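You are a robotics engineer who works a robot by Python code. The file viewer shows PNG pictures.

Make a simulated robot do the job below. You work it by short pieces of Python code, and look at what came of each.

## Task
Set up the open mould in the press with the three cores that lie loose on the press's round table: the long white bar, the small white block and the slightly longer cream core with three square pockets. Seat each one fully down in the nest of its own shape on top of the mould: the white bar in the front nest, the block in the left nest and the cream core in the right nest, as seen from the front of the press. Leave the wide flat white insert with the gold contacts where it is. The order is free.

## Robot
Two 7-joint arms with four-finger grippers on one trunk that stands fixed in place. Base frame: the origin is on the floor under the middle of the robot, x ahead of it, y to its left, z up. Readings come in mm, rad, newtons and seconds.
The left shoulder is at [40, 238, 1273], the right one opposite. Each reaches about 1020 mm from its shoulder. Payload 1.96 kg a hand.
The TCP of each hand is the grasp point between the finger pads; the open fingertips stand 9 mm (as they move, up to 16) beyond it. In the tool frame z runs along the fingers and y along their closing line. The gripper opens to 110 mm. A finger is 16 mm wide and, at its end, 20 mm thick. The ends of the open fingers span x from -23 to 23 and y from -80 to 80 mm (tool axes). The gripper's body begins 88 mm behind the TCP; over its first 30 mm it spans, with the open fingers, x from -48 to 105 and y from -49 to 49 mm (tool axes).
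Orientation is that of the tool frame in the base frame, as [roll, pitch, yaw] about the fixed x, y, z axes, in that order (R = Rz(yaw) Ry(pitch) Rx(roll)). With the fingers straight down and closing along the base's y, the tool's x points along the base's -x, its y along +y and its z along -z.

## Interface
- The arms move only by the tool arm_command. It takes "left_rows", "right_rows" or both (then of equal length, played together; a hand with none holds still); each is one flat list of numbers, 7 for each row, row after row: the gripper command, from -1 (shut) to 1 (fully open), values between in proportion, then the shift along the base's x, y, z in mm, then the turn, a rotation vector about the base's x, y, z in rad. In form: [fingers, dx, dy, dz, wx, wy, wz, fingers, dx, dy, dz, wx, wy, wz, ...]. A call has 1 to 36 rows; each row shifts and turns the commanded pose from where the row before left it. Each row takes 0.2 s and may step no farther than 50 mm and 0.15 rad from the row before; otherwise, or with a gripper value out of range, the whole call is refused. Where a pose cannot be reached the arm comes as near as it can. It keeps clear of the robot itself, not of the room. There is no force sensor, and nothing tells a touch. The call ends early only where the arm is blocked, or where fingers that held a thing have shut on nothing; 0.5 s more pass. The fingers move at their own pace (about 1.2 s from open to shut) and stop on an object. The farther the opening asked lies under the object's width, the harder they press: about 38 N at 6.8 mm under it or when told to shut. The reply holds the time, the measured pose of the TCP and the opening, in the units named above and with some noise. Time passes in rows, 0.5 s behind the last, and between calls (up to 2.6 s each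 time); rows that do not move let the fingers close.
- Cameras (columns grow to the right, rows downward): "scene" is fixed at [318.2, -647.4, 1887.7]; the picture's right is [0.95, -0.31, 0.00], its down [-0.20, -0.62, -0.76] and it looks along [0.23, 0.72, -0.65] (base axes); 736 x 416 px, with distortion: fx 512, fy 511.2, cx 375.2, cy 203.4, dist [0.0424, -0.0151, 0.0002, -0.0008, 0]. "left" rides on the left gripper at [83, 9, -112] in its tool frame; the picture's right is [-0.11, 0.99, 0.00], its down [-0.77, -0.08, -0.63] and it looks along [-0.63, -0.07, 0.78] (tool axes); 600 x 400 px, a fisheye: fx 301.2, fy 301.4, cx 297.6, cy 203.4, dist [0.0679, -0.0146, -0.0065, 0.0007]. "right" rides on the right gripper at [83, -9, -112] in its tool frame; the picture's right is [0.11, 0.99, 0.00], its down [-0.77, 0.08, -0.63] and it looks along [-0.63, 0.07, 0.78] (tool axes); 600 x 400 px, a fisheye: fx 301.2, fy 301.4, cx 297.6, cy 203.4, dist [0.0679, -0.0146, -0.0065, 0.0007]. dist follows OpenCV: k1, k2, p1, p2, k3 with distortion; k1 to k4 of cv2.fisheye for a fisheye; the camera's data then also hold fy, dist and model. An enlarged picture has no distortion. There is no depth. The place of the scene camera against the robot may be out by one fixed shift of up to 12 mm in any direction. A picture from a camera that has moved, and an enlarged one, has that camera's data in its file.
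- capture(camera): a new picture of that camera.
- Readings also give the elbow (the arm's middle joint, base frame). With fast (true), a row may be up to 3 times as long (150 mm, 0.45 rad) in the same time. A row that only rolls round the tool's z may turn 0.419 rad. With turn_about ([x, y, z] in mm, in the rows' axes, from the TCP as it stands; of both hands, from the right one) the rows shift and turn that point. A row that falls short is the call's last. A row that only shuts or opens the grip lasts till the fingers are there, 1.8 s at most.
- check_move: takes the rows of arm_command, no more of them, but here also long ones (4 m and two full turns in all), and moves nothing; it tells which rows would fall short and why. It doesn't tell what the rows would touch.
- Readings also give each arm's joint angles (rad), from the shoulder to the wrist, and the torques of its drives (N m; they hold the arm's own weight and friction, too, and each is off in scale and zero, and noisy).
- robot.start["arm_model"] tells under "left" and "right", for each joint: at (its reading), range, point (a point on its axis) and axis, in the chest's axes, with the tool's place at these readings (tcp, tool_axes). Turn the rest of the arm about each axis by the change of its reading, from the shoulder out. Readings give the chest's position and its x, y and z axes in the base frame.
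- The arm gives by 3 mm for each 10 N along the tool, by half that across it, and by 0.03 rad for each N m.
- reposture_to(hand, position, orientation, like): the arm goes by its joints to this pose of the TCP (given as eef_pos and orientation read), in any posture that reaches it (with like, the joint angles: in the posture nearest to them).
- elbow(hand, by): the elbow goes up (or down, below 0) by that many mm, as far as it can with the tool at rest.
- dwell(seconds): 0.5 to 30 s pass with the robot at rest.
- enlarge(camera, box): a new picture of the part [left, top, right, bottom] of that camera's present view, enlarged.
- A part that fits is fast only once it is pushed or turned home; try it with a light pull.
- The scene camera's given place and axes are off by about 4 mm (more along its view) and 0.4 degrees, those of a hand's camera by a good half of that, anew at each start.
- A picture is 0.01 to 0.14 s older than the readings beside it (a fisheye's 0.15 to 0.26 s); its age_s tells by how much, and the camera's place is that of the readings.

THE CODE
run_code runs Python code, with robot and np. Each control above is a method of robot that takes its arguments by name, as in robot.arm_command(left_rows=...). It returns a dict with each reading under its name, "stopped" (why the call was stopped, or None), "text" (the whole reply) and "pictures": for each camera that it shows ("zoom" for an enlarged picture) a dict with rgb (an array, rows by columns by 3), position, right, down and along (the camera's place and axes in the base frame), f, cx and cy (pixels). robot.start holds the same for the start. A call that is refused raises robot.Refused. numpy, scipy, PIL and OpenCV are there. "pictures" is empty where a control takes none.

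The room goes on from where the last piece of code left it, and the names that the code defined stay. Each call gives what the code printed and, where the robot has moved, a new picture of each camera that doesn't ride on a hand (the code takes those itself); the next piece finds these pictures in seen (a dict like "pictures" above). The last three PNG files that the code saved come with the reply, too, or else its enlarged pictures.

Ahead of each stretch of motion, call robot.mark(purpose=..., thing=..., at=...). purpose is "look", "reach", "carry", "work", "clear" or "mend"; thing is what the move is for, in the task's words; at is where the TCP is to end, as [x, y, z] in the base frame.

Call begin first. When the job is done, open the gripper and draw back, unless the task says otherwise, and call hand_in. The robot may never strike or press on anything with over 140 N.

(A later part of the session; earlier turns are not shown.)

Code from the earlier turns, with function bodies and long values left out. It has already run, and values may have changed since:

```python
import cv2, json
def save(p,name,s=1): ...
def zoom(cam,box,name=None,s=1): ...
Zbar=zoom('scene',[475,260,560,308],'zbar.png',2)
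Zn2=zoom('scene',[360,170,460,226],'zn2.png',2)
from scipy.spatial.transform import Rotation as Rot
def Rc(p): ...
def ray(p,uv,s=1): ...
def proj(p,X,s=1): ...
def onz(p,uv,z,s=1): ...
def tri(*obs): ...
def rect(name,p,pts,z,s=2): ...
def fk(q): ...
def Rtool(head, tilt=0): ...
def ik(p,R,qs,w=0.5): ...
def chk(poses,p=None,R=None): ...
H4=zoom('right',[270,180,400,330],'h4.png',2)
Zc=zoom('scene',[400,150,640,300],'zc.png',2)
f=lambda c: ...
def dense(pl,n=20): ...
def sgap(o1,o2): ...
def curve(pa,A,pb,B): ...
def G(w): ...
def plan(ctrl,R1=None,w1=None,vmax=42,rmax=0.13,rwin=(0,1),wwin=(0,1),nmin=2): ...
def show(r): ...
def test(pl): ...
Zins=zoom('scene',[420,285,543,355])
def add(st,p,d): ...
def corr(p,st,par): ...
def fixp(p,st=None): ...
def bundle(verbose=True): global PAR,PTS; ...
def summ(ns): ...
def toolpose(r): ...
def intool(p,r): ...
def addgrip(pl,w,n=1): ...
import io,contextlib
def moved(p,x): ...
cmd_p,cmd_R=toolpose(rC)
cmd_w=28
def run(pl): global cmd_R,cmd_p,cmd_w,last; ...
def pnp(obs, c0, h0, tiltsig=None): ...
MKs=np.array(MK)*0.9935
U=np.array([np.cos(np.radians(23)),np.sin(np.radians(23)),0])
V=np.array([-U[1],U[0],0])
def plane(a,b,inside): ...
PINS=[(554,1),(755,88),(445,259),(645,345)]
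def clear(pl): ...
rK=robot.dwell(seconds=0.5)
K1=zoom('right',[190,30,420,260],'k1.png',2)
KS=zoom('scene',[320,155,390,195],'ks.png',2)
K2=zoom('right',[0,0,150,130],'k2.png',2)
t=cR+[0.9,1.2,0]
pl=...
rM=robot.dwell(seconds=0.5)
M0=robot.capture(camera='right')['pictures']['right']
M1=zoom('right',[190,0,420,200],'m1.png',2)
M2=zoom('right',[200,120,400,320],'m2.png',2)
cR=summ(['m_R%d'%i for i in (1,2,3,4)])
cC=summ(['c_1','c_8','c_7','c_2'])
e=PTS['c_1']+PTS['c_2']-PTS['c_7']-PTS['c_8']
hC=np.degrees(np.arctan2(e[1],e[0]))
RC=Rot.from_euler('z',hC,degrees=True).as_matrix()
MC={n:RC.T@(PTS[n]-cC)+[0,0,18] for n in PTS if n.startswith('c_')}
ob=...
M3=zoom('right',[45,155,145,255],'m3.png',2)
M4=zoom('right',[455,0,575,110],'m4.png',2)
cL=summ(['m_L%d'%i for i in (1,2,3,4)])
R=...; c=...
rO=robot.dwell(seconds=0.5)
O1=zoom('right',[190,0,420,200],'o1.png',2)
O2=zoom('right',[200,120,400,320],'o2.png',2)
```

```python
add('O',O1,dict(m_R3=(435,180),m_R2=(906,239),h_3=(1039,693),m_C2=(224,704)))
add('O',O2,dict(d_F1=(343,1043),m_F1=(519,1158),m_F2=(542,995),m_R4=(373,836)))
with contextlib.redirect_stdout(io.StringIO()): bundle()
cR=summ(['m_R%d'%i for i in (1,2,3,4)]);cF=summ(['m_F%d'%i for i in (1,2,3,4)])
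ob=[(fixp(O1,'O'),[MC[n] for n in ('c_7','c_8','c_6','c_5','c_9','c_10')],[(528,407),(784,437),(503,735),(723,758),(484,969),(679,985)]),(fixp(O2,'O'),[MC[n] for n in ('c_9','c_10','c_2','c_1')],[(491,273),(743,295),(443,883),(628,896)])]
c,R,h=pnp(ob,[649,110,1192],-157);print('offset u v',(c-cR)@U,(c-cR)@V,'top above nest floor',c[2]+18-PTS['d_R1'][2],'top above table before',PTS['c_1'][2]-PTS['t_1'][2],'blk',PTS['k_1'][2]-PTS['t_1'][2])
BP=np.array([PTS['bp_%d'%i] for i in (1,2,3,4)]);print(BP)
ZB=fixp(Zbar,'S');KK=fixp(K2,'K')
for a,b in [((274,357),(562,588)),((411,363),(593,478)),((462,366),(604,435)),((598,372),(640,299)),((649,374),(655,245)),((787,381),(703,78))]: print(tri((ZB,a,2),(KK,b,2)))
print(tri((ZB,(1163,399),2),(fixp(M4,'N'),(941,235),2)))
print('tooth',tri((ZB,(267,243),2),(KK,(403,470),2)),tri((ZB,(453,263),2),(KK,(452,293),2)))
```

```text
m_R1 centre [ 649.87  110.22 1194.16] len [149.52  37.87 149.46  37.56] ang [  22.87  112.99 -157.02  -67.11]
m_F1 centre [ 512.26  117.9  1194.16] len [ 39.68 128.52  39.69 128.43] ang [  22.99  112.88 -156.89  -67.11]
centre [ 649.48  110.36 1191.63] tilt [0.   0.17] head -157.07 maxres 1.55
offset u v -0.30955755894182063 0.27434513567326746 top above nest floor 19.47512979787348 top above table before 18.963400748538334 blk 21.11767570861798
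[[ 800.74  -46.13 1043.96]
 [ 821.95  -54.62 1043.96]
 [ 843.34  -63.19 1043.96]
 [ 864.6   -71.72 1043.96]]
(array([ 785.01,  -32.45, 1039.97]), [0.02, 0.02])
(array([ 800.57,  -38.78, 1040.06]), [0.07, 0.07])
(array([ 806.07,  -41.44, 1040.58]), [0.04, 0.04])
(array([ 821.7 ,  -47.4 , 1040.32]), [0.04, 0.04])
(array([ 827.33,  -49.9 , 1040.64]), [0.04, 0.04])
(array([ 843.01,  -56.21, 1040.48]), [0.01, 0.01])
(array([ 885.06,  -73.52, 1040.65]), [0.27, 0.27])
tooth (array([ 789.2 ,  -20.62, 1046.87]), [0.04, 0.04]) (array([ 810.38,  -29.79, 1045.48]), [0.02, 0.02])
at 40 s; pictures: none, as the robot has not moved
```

```python
cb=BP.mean(0);hb=(BP[3]-BP[0]);hb/=np.linalg.norm(hb);nb=np.array([-hb[1],hb[0],0]);hB=np.degrees(np.arctan2(hb[1],hb[0]));zT=PTS['t_1'][2];cb[2]=zT
def inb(X): X=np.array(X)-cb;return np.array([X@hb,X@nb,X[2]])
print(cb,hB,[inb(onz(ZB,q,1040,2)) for q in [(228,505),(1262,553),(1210,332),(199,285)]])
print('bottom',[inb(onz(ZB,q,zT+.7,2)) for q in [(213,583),(700,608),(1237,633)]])
def curve(pa,A,pb,B):
    D=dense(B,40);out=[]
    for a in A:
        g=np.array([sgap((pa,a,2),(pb,b,2)) for b in D])
        idx=np.where(g[:-1]*g[1:]<0)[0]
        X=[inb(tri((pa,a,2),(pb,D[i],2))[0]) for i in idx];print(a,X);out+=X
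    return out
cs=[(0,52),(140,105),(280,155),(380,182),(480,195),(590,192),(700,163),(830,92),(950,0)]
curve(ZB,cs,KK,[(0,770),(90,675),(200,530),(293,360),(329,205),(328,0)])
print()
curve(fixp(Zc,'S'),[(480,622),(560,652),(650,671),(720,658),(760,634),(800,600),(850,556),(900,510)],fixp(H4,'H'),[(660,474),(630,471),(560,473),(500,487),(450,512),(420,540),(411,575),(420,615),(450,665),(495,735),(530,795),(543,850),(530,910),(500,955),(470,1005)])
print('insert',[inb(onz(fixp(Zins,'S'),q,1035.5,2)) for q in [(670,181),(910,327),(935,405),(685,706),(379,507)]])
```

```text
[ 832.66  -58.91 1023.78] -21.83552265970607 [array([-62.25, -17.24,  16.22]), array([ 62.06, -17.16,  16.22]), array([62.41, 18.  , 16.22]), array([-62.15,  18.11,  16.22])]
bottom [array([-61.81, -16.59,   0.7 ]), array([ -2.57, -16.9 ,   0.7 ]), array([ 62.46, -16.83,   0.7 ])]
(0, 52) [array([-93.3 ,  11.82,  63.63])]
(140, 105) [array([-75.4 ,  11.73,  55.5 ])]
(280, 155) [array([-56.61,  14.68,  44.51])]
(380, 182) [array([-43.24,  16.81,  38.07])]
(480, 195) [array([-30.6 ,  17.52,  35.78]), array([-28.13,  25.71,  26.77])]
(590, 192) [array([-23.43,  -1.31,  57.82])]
(700, 163) [array([-22.87, -35.45, 100.87])]
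(830, 92) []
(950, 0) []

(480, 622) [array([-97.87,   9.23,  68.3 ]), array([-102.82,  -13.89,   92.88])]
(560, 652) [array([-58.79,  37.2 ,  23.44]), array([-65.8 ,   9.91,  52.98])]
(650, 671) [array([ -1.12, 106.92, -61.58]), array([-26.77,  22.64,  30.7 ])]
(720, 658) [array([  58.26,  199.82, -151.95]), array([ 4.25, 39.91, 20.98])]
(760, 634) [array([23.26, 57.36, 17.27])]
(800, 600) [array([43.51, 80.33, 13.85])]
(850, 556) [array([ 69.98, 111.11,   9.22])]
(900, 510) [array([ 96.87, 141.99,   6.65])]
insert [array([-89.36, -44.4 ,  11.72]), array([-51.23, -73.47,  11.72]), array([-48.92, -89.54,  11.72]), array([ -96.27, -151.53,   11.72]), array([-143.54, -115.92,   11.72])]
at 40 s; pictures: none, as the robot has not moved
```

```python
T=intool(fixp(K1),rK)
for uv in [(120,565),(78,590),(55,625),(25,637),(1092,685),(1120,725),(1188,800)]:
    o,d=ray(T,uv,2);print(uv,o+d*(23-o[0])/d[0])
RB=Rtool(hB-180,-20);gB=cb+40*hb-1*nb+[0,0,22.7];print(gB)
pl=plan([[cmd_p[0],cmd_p[1],1265],[655,20,1268],[690,-80,1225],[820,-85,1135],gB+[0,0,65],gB+[0,0,40]],RB,46,vmax=40,rwin=(.12,.85),wwin=(.3,.31));test(pl);clear(pl)
rows=np.vstack([pl['rows'],[G(46),0,0,-42,0,0,0]]);print(robot.check_move(right_rows=[float(x) for x in rows.ravel()])['text'])
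q=np.array(rO['right_joint angles'])
for p,R in list(zip(pl['P'],pl['Rs']))+[(gB,RB)]:
    q,e=ik(p,R,q);pts=fk(q)[2];D=np.vstack([np.linspace(pts[i],pts[i+1],20) for i in (2,3,4)])
    dd=np.min(np.linalg.norm(np.c_[D[:,:2]-PINS[0],np.maximum(D[:,2]-1252,0)],axis=1))
print(q,pts[3],pts[5],dd)
```

```text
(120, 565) [ 23.   -46.12   7.71]
(78, 590) [ 23.   -48.43   1.92]
(55, 625) [ 23.   -48.54  -4.94]
(25, 637) [ 23.   -50.32  -7.5 ]
(1092, 685) [23.   45.85  1.91]
(1120, 725) [23.   46.18 -5.33]
(1188, 800) [ 23.    48.15 -17.14]
[ 869.42  -74.72 1046.48]
15 rows every row is in reach
[[ 650.  111. 1212.   49.  108.]
 [ 650.  109. 1231.   47.  107.]
 [ 651.   92. 1258.   37.  104.]
 [ 653.   55. 1267.   13.  107.]
 [ 659.   17. 1262.  -14.  106.]
 [ 669.  -19. 1251.  -10.  116.]
 [ 683.  -51. 1235.   -9.  139.]
 [ 708.  -72. 1214.  -16.  166.]
 [ 738.  -81. 1192.   -6.  170.]
 [ 770.  -83. 1170.    1.  172.]
 [ 802.  -83. 1148.    6.  178.]
 [ 835.  -81. 1128.    8.  187.]
 [ 862.  -76. 1111.    7.  196.]
 [ 869.  -75. 1093.   18.  199.]
 [ 869.  -75. 1086.   23.  199.]]
every row is in reach
[ 1.5  -0.06 -1.31  0.45 -2.62  1.68  0.38] [ 479.75 -180.74 1251.37] [ 797.14  -45.81 1260.57] 156.65794906153315
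at 40 s; pictures: scene
```

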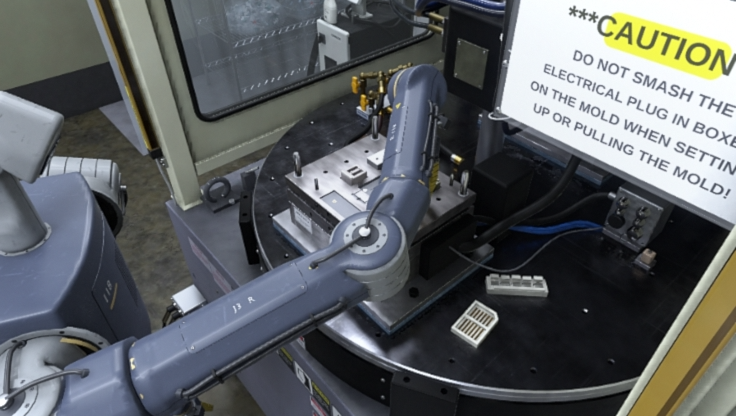

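```python
def release(w,dz):
    return run(dict(rows=np.array([[G(cmd_w),0,0,dz,0,0,0],[G(w),0,0,0,0,0,0]]),P=cmd_p[None]+[0,0,dz],R1=cmd_R,w1=w))
robot.mark(purpose='clear',thing='cream core with three square pockets',at=[649,110,1209])
release(47,3.5)
RB=Rtool(hB-180,-19);gB=cb+37*hb-1*nb+[0,0,22.7]
robot.mark(purpose='reach',thing='long white bar',at=[float(x) for x in gB])
pl=plan([[cmd_p[0],cmd_p[1],1265],[652,20,1268],[680,-80,1222],[815,-85,1130],gB+[0,0,62],gB+[0,0,38]],RB,47,vmax=38,rwin=(.12,.85));test(pl)
run(pl);rP=robot.dwell(seconds=0.5);show(rP)
P1=zoom('right',[170,70,430,330],'p1.png',2)
PS=zoom('scene',[360,165,460,221],'ps.png',2)
PS2=zoom('scene',[470,235,593,305],'ps2.png',2)
```

```text
t 41.5 stopped None pos [649.1, 110.9, 1211.4] err [-0.91 -0.58  2.4 ] rot err mrad [ 5.01 -0.05 -1.55] gap 48.2
  q [1.761, -0.072, -1.421, 1.012, -2.272, 2.231, -0.091] tau [39.69, 2.0, 12.73, 1.52, 0.24, -0.29, 0.06] elbow [469.0, -173.9, 1359.4]
16 rows every row is in reach
t 45.2 stopped None pos [867.9, -73.6, 1083.6] err [ 1.27  0.   -0.88] rot err mrad [ 0.08  1.71 -1.09] gap 48.2
  q [1.58, -0.063, -1.436, 0.429, -2.464, 1.707, 0.36] tau [46.57, -0.33, 5.88, 3.04, -0.38, -0.67, 0.13] elbow [478.8, -175.7, 1282.6]
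t 45.7 stopped None pos [868.0, -73.6, 1083.6] err [ 1.37  0.   -0.88] rot err mrad [ 0.  -1.5 -0.7] gap 48.2
  q [1.58, -0.063, -1.436, 0.431, -2.464, 1.707, 0.361] tau [46.27, -0.85, 6.28, 2.59, -0.25, -0.55, 0.13] elbow [479.8, -176.5, 1282.8]
at 46 s; pictures: scene, p1.png, ps.png, ps2.png
```

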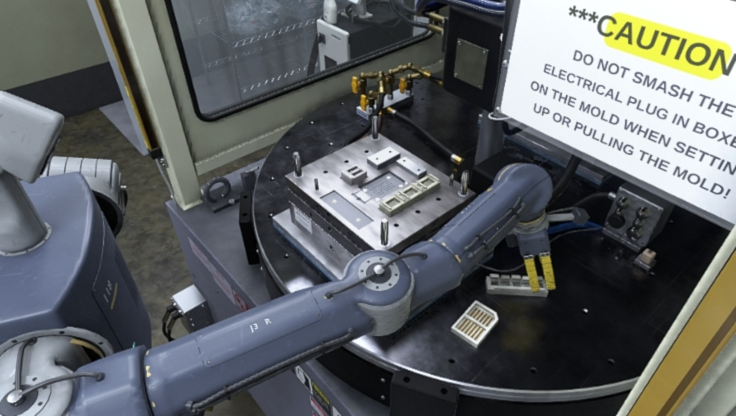

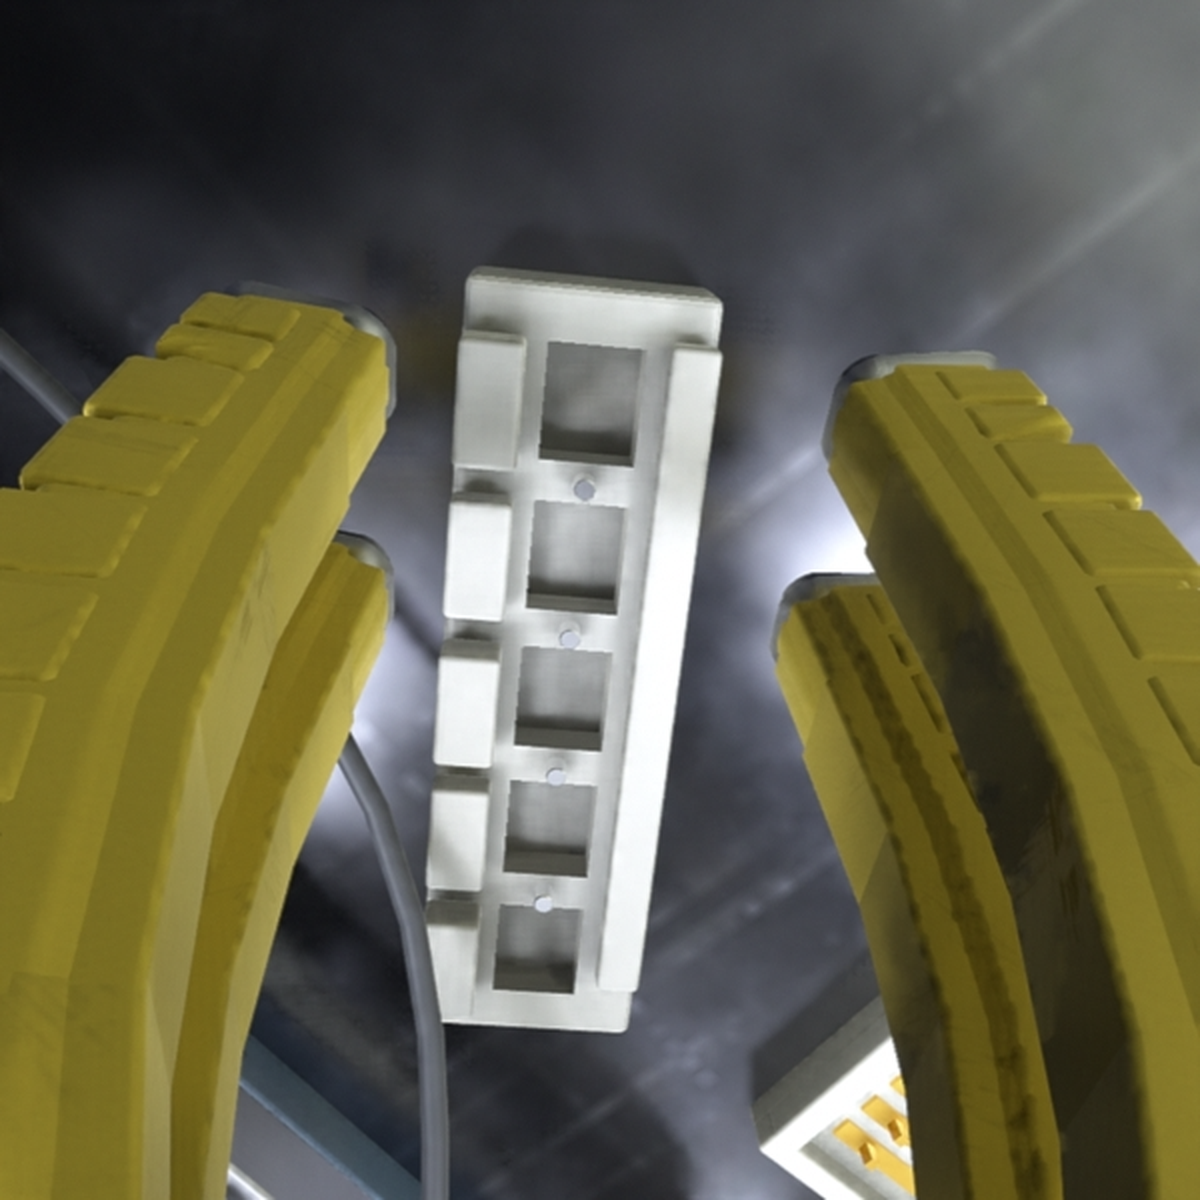

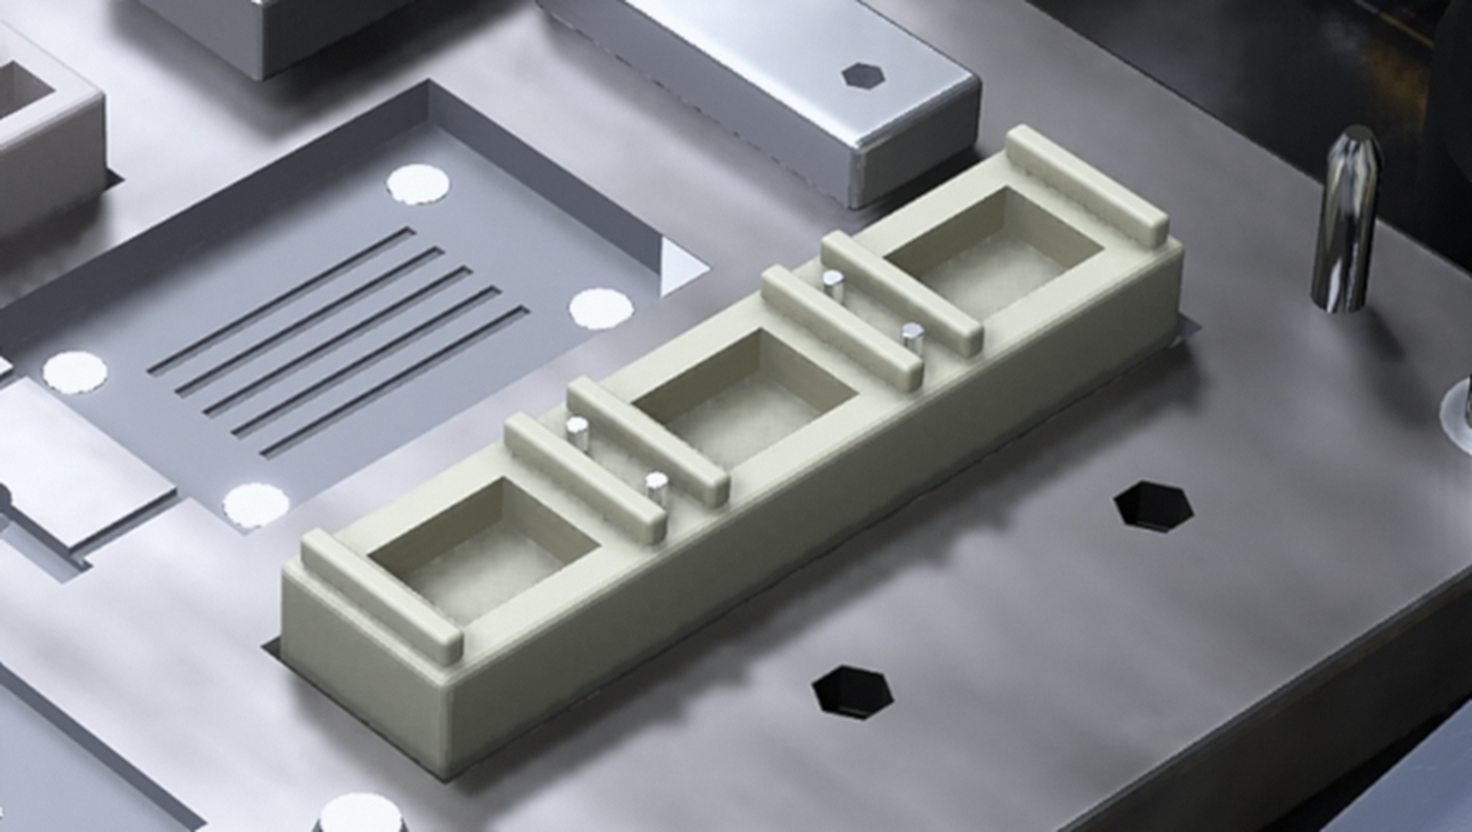

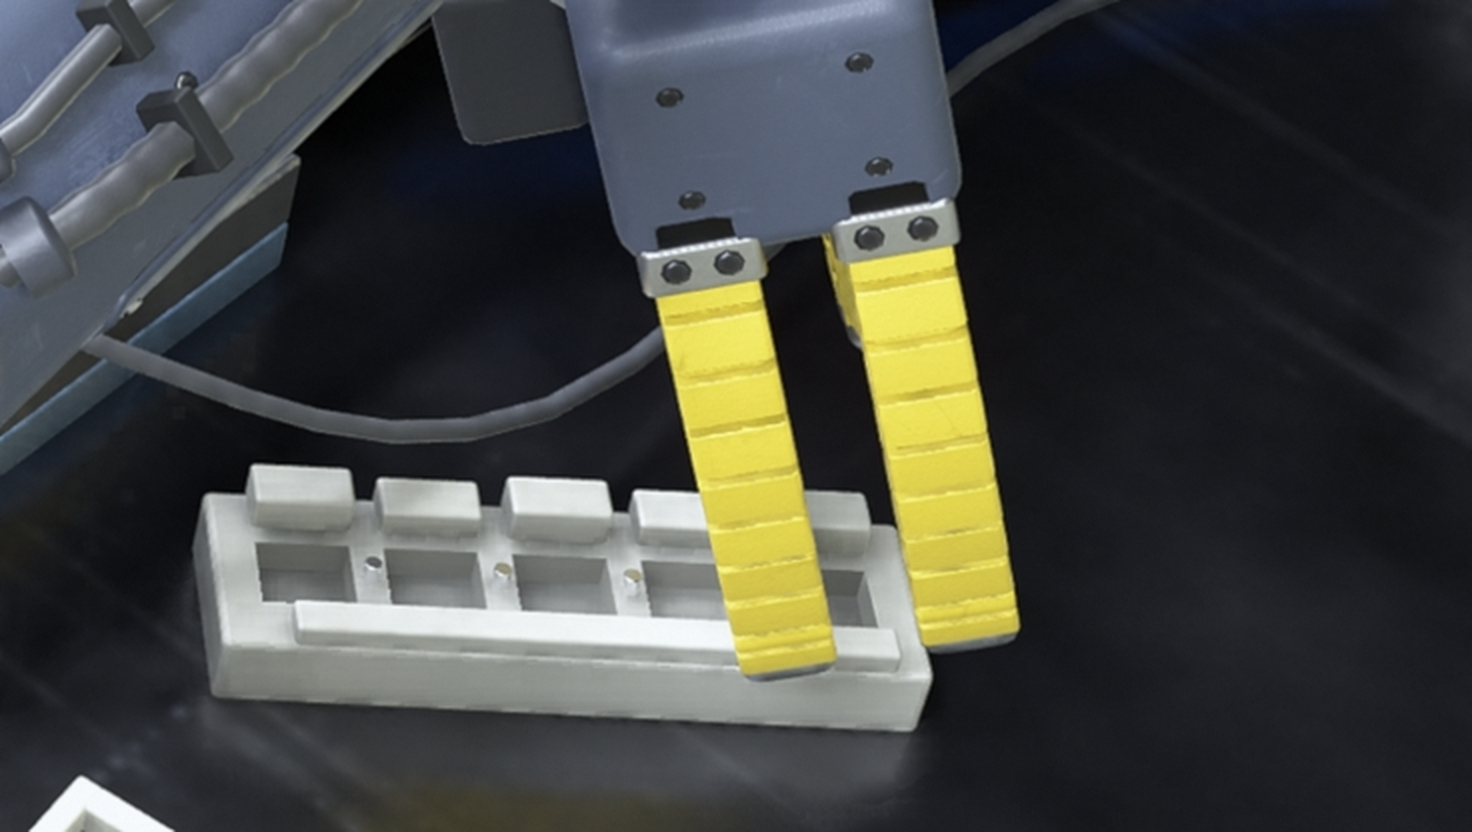

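```python
add('P',P1,dict(bp_4=(584,489),bp_3=(569,638),bp_2=(556,776),bp_1=(543,904),b_1=(494,988),b_3=(503,870),b_5=(514,744),b_7=(526,607),b_9=(538,459),b_10=(548,341)))
add('S',Zbar,dict(b_1=(274,357),b_2=(411,363),b_3=(462,366),b_4=(598,372),b_5=(649,374),b_6=(787,381),b_7=(836,383),b_8=(975,390),b_9=(1024,392),b_10=(1163,399)))
add('K',K2,dict(b_1=(562,588),b_2=(593,478),b_3=(604,435),b_4=(640,299),b_5=(655,245),b_6=(703,78)))
add('P',P1,dict(b_11=(574,994),b_13=(587,877),b_15=(601,751),b_17=(617,614),b_19=(633,466),b_20=(645,350)))
bundle()
PP=fixp(P1,'P');ZB=fixp(Zbar,'S')
BP=np.array([PTS['bp_%d'%i] for i in (1,2,3,4)]);cb=BP.mean(0);hb=(BP[3]-BP[0]);hb/=np.linalg.norm(hb);nb=np.array([-hb[1],hb[0],0]);hB=np.degrees(np.arctan2(hb[1],hb[0]));zT=PTS['t_1'][2];cb[2]=zT
print(cb,hB,[inb(onz(PP,q,PTS['b_1'][2]-.7,2)) for q in [(466,274),(724,298),(628,1034),(445,1024)]])
curve(ZB,cs[:6],PP,[(345,748),(372,800),(398,875),(418,950),(430,1025),(435,1100),(434,1200)])
curve(fixp(Zc,'S'),[(760,634),(800,600),(825,578),(850,556)],PP,[(-30,320),(0,347),(68,410),(130,470)])
print('tcp',inb(np.array(rP['right_eef_pos'])))
tp,Rt=toolpose(rP);Z=fixp(PS2,'S')
for uv in [(747,680),(830,669),(926,652),(1015,639)]:
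    o,d=ray(intool(Z,rP),uv,2);print(uv,[o+d*(y-o[1])/d[1] for y in (42,43.5)])
```

```text
rms 0.5689294836460548 [('c_5', 'S', array([-1.9,  1.7])), ('c_8', 'H', array([-2.5,  0. ])), ('c_6', 'S', array([-1.9,  0.4])), ('c_9', 'H', array([1.8, 0.1]))]
S [ 4.69  4.57 -7.13 -4.52  1.6  -7.06]
M [-0.68  1.4   1.33  1.18 -2.84  3.36]
A [ 0.31 -0.12 -0.47  0.57 -0.3  -0.43]
B [ 0.12  0.09  0.18 -0.02 -0.77  0.42]
D [-0.47 -0.1  -0.13 -0.3   2.55 -0.73]
G [-0.24  0.44 -0.35  0.45  0.3   1.04]
H [-0.02  0.    0.35  0.56 -0.77 -0.42]
I [ 0.67 -0.21  0.45 -0.76 -1.46 -0.72]
K [ 0.71  0.24  0.64  0.58 -0.41  0.2 ]
N [-0.5  -0.72  0.42 -1.52  0.86 -0.03]
O [-0.57  0.49 -1.08  1.85 -0.79 -0.7 ]
P [-0.02 -0.12  0.   -0.47 -0.09 -0.39]
b_1 [ 785.01  -32.46 1039.89] sd [0.43 0.42 1.69]
bp_1 [ 800.77  -46.02 1043.71] sd [0.43 0.4  1.68]
c_1 [ 693.21 -236.32 1042.55] sd [0.36 0.38 1.65]
d_F1 [ 527.24   82.4  1189.97] sd [0.35 0.39 1.57]
g_1 [ 727.83  -81.08 1030.86] sd [0.41 0.36 1.7 ]
h_1 [ 592.77   40.6  1193.86] sd [0.32 0.38 1.57]
i_1 [ 663.82 -114.09 1035.26] sd [0.37 0.36 1.75]
k_1 [ 615.73 -159.01 1044.71] sd [0.31 0.36 1.66]
kp_1 [ 628.62 -162.25 1048.17] sd [0.31 0.36 1.67]
m_C2 [ 663.33  157.21 1193.97] sd [0.39 0.4  1.57]
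p_1 [ 554.16    1.62 1251.4 ] sd [0.44 0.47 1.63]
q_1 [ 471.27  199.05 1223.91] sd [0.46 0.47 1.58]
t_1 [ 765.14 -239.29 1023.6 ] sd [0.39 0.4  1.68]
[ 832.73  -58.84 1023.6 ] -21.871344334135333 [array([62.24, 18.82, 15.59]), array([ 62.38, -17.17,  15.59]), array([-62.56, -17.22,  15.59]), array([-62.68,  14.48,  15.59])]
(0, 52) []
(140, 105) []
(280, 155) [array([-56.7 ,  14.28,  44.66])]
(380, 182) [array([-43.39,  16.41,  38.38])]
(480, 195) [array([-29.62,  20.85,  31.97])]
(590, 192) [array([-14.22,  27.7 ,  25.94])]
(760, 634) [array([ 40.16, 105.54, -33.98])]
(800, 600) [array([45.54, 86.23,  7.76])]
(825, 578) [array([51.01, 81.15, 26.37])]
(850, 556) []
tcp [38.23 -0.56 60.  ]
(747, 680) [array([-22.83,  42.  ,  10.18]), array([-22.82,  43.5 ,   8.31])]
(830, 669) [array([-9.08, 42.  , 10.82]), array([-9.09, 43.5 ,  8.95])]
(926, 652) [array([ 6.86, 42.  , 10.43]), array([ 6.81, 43.5 ,  8.56])]
(1015, 639) [array([21.44, 42.  , 10.8 ]), array([21.36, 43.5 ,  8.92])]
at 46 s; pictures: none, as the robot has not moved
```

```python
t=np.r_[cmd_p[:2],1045.3]
robot.mark(purpose='reach',thing='long white bar',at=[float(x) for x in t])
rQ=run(addgrip(plan([t],vmax=11),0))
Q1=zoom('right',[170,90,430,350],'q1.png',2)
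QS=zoom('scene',[470,245,593,315],'qs.png',2)
```

```text
t 48.1 stopped None pos [866.4, -75.8, 1046.6] err [-0.23 -2.2   1.3 ] rot err mrad [ 0.  -1.5 -0.7] gap 31.2
  q [1.531, -0.052, -1.438, 0.447, -2.466, 1.655, 0.4] tau [43.79, -0.93, 6.24, 3.56, -0.18, -0.53, 0.02] elbow [479.7, -181.2, 1260.7]
at 48 s; pictures: scene, q1.png, qs.png
```

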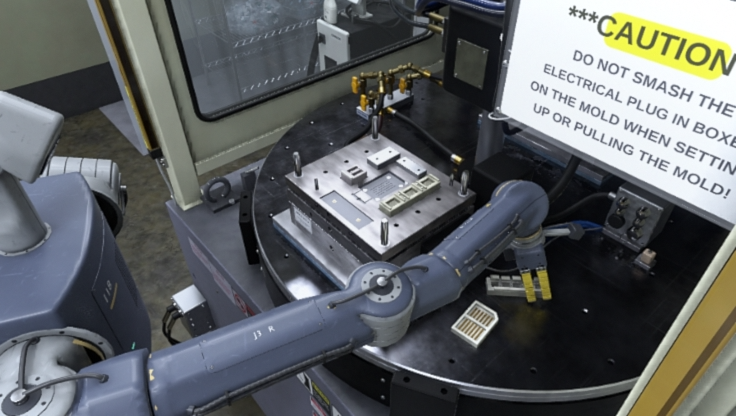

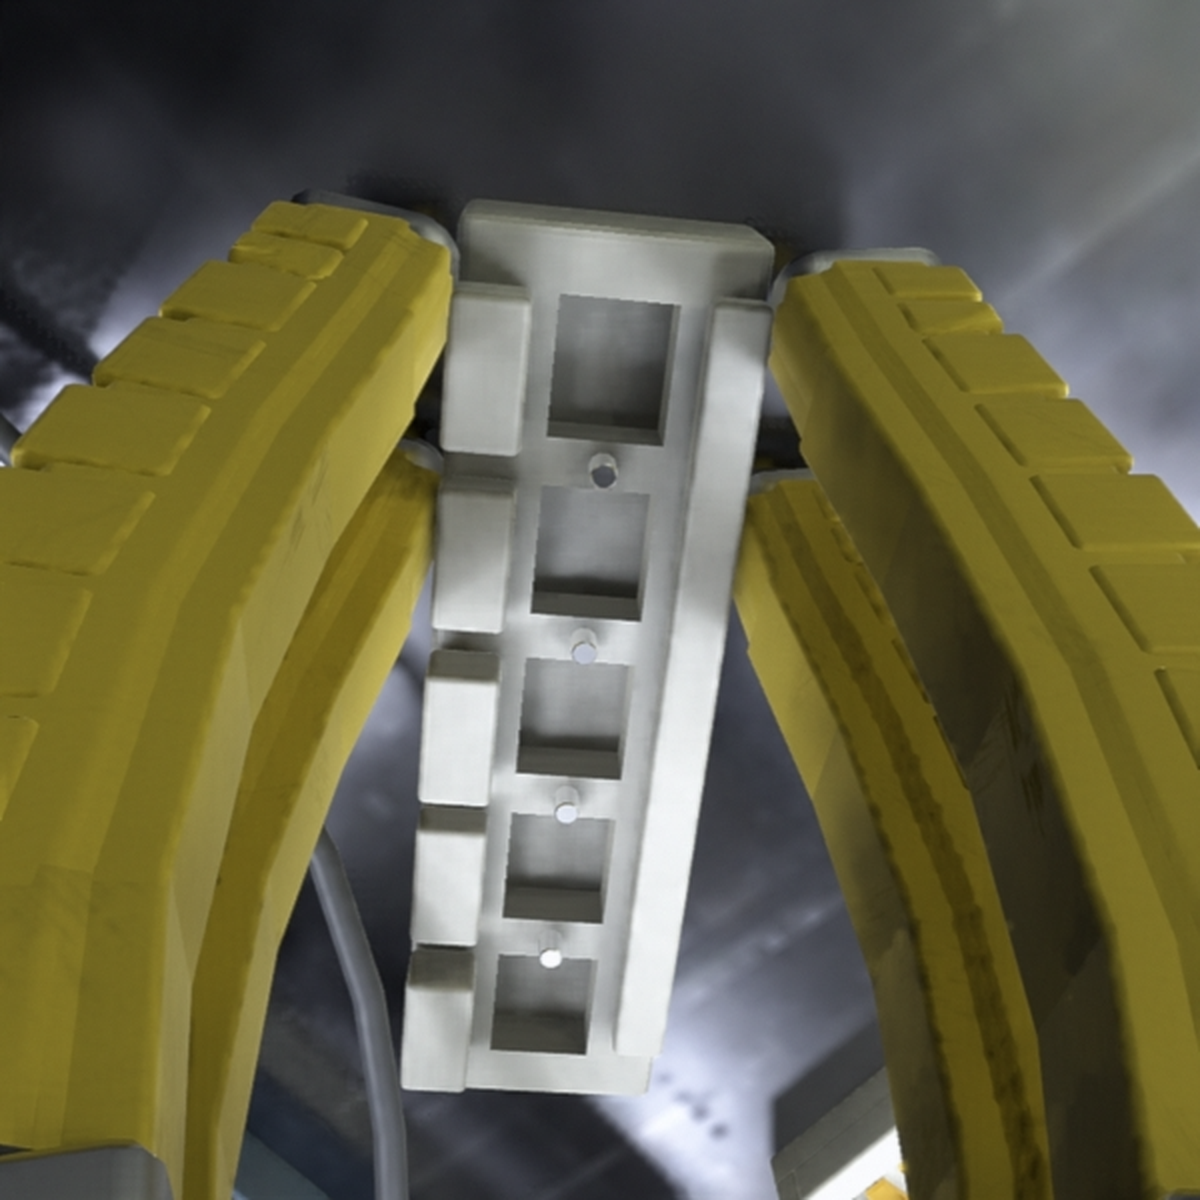

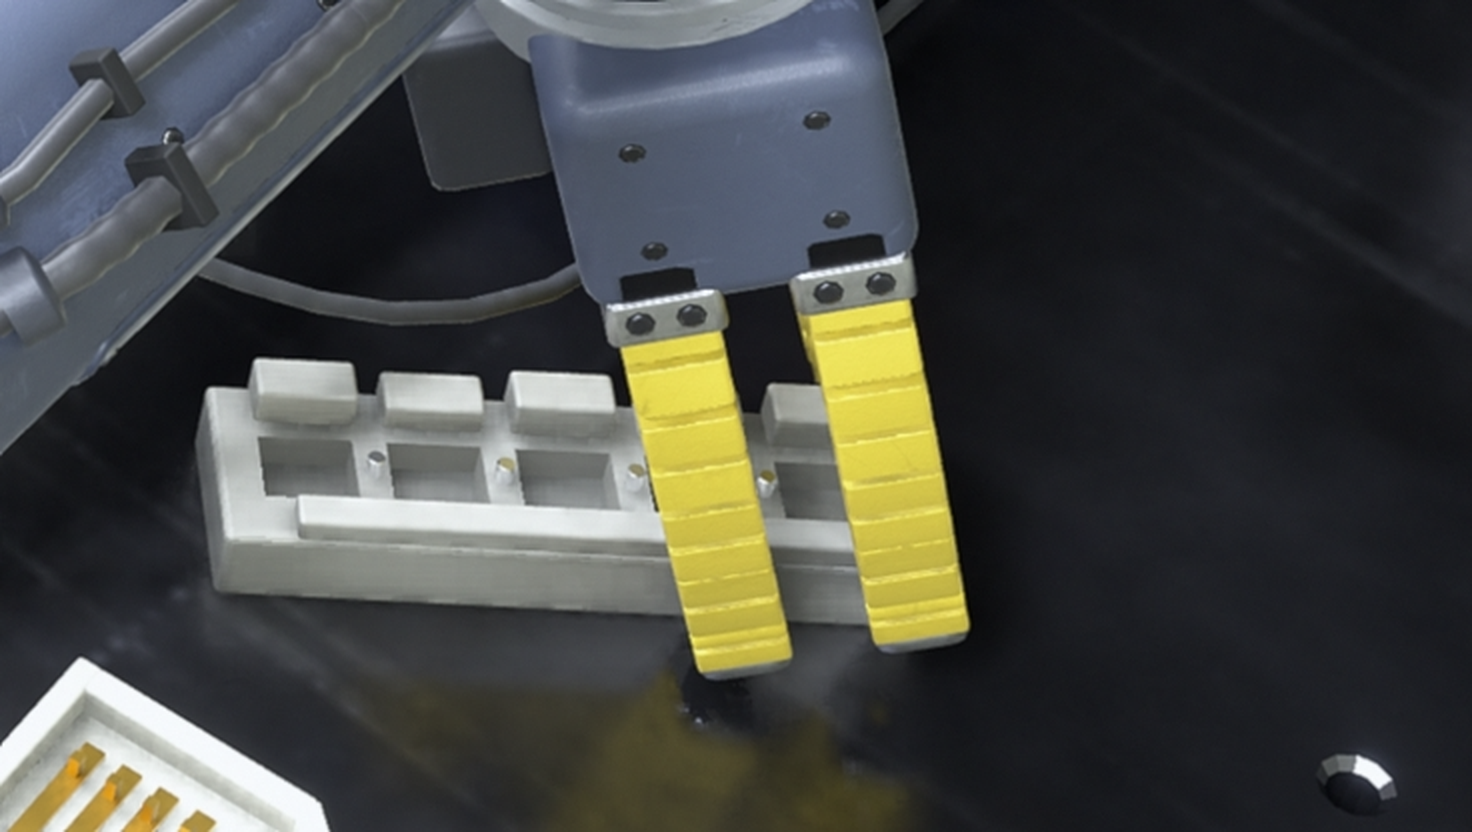

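```python
RBm=np.stack([hb,nb,[0,0,1]],1);MB={n:RBm.T@(PTS[n]-cb)-[-0.1,0.8,0] for n in PTS if n.startswith('b_') or n.startswith('bp_')}
def barfit(p,d,c0,h0,st=None,extra=[]):
    return pnp([(fixp(p,st),[MB[k] for k in d],list(d.values()))]+[(fixp(pp,ss),[MB[k] for k in dd],list(dd.values())) for pp,ss,dd in extra],c0,h0)
c,R,h=barfit(Q1,dict(b_10=(561,294),b_20=(681,305),b_9=(547,436),b_19=(663,446),b_7=(530,612),b_17=(641,620),b_5=(516,772),b_15=(621,779),b_3=(502,917),b_13=(602,923),b_1=(490,1050),b_11=(586,1054)),cb,hB)
t=cmd_p-26*nb+3*hb+[0,0,9]
robot.mark(purpose='carry',thing='long white bar',at=[float(x) for x in t])
run(plan([cmd_p-4*nb+[0,0,5],t],vmax=8));rR=robot.dwell(seconds=0.5);show(rR)
R1=zoom('right',[170,90,430,350],'r1.png',2)
RS=zoom('scene',[470,245,593,315],'rs.png',2)
```

```text
centre [ 832.8   -60.24 1024.34] tilt [ 1.25 -0.02] head -22.11 maxres 1.2
t 49.9 stopped None pos [860.3, -99.9, 1052.6] err [ 0.57 -1.05 -1.7 ] rot err mrad [ 0.  -1.5 -0.7] gap 30.7
  q [1.534, 0.052, -1.454, 0.625, -2.475, 1.7, 0.449] tau [46.67, -0.86, 9.01, 2.99, -0.16, -0.7, 0.03] elbow [483.0, -228.1, 1257.3]
t 50.4 stopped None pos [860.4, -99.7, 1052.8] err [ 0.67 -0.85 -1.5 ] rot err mrad [ 0.  -1.5 -0.7] gap 30.7
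  q [1.534, 0.052, -1.454, 0.625, -2.475, 1.698, 0.449] tau [46.64, -1.33, 9.18, 2.78, -0.28, -0.45, 0.1] elbow [483.4, -230.2, 1261.3]
at 50 s; pictures: scene, r1.png, rs.png
```

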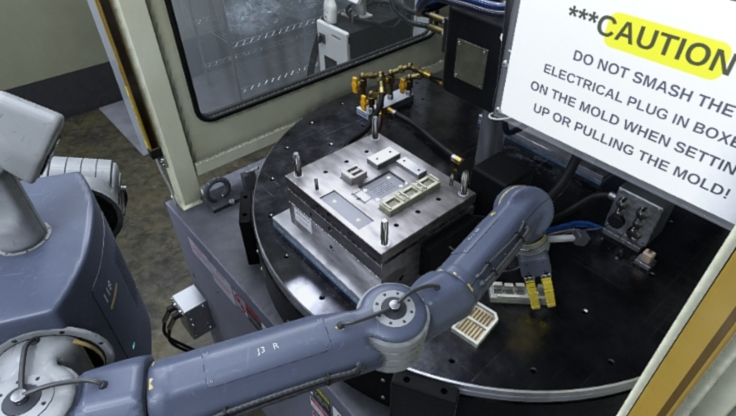

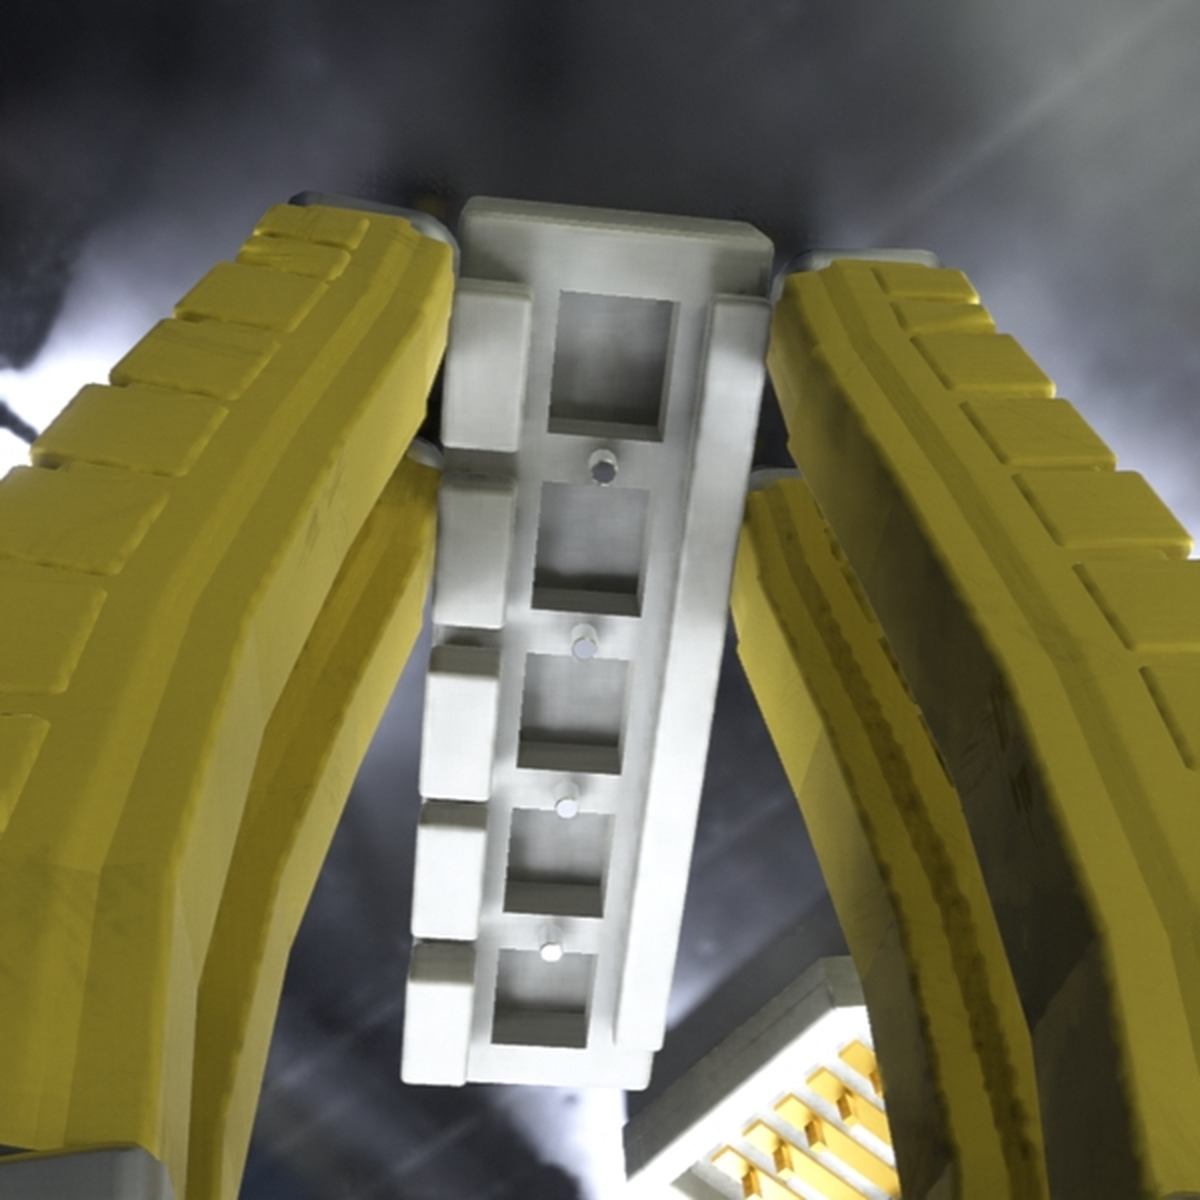

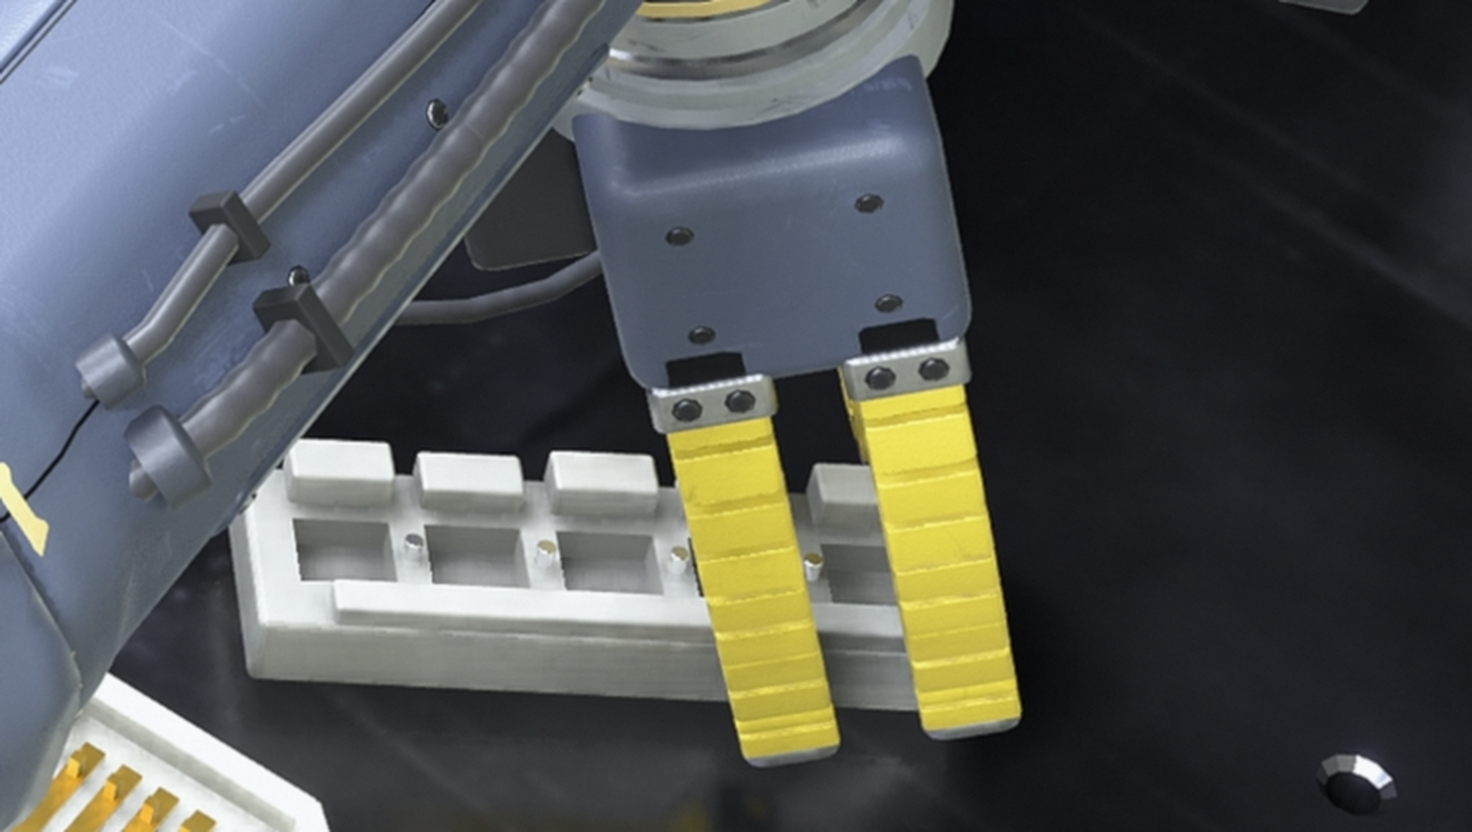

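```python
dR=dict(b_10=(561,290),b_20=(681,301),b_9=(547,432),b_19=(663,442),b_7=(531,608),b_17=(641,616),b_5=(517,767),b_15=(621,774),b_3=(503,911),b_13=(603,917),b_1=(491,1044),b_11=(587,1048))
c,R,h=barfit(R1,dR,cb,hB)
c,R,h=barfit(R1,dR,cb,hB,extra=[(RS,'S',dict(b_1=(293,518),b_2=(389,522),b_3=(424,525),b_4=(520,529),b_5=(556,532),b_6=(653,537)))])
r=robot.dwell(seconds=1.5);show(r)
R2=zoom('right',[170,90,430,350],'r2.png',2)
def flow(a,b,pts):
    g=lambda p:cv2.cvtColor(p['rgb'].astype(np.uint8),cv2.COLOR_RGB2GRAY)
    P=(np.array(pts,np.float32)/2).reshape(-1,1,2);Q,_,_=cv2.calcOpticalFlowPyrLK(g(a),g(b),P,None,winSize=(21,21));return ((Q-P)*2).reshape(-1,2)
print(flow(R1,R2,list(dR.values())).T)
```

```text
centre [ 826.    -84.24 1030.68] tilt [ 1.19 -0.36] head -21.95 maxres 1.29
centre [ 825.38  -84.08 1029.69] tilt [1.12 0.3 ] head -22.01 maxres 2.24
t 51.9 stopped None pos [860.4, -99.8, 1052.8] err [ 0.67 -0.95 -1.5 ] rot err mrad [ 0.  -1.5 -0.7] gap 30.7
  q [1.534, 0.052, -1.454, 0.625, -2.475, 1.698, 0.449] tau [46.46, -1.02, 8.34, 2.65, -0.24, -0.63, 0.14] elbow [483.4, -230.2, 1261.3]
[[ 0.04  0.12  0.06 -0.05  0.05 -0.   -0.01  0.04  0.03  0.06  0.06  0.03]
 [ 0.06  0.03 -0.01 -0.07 -0.17 -0.22 -0.28 -0.29 -0.38 -0.33 -0.73 -0.8 ]]
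at 52 s; pictures: scene, r2.png
```

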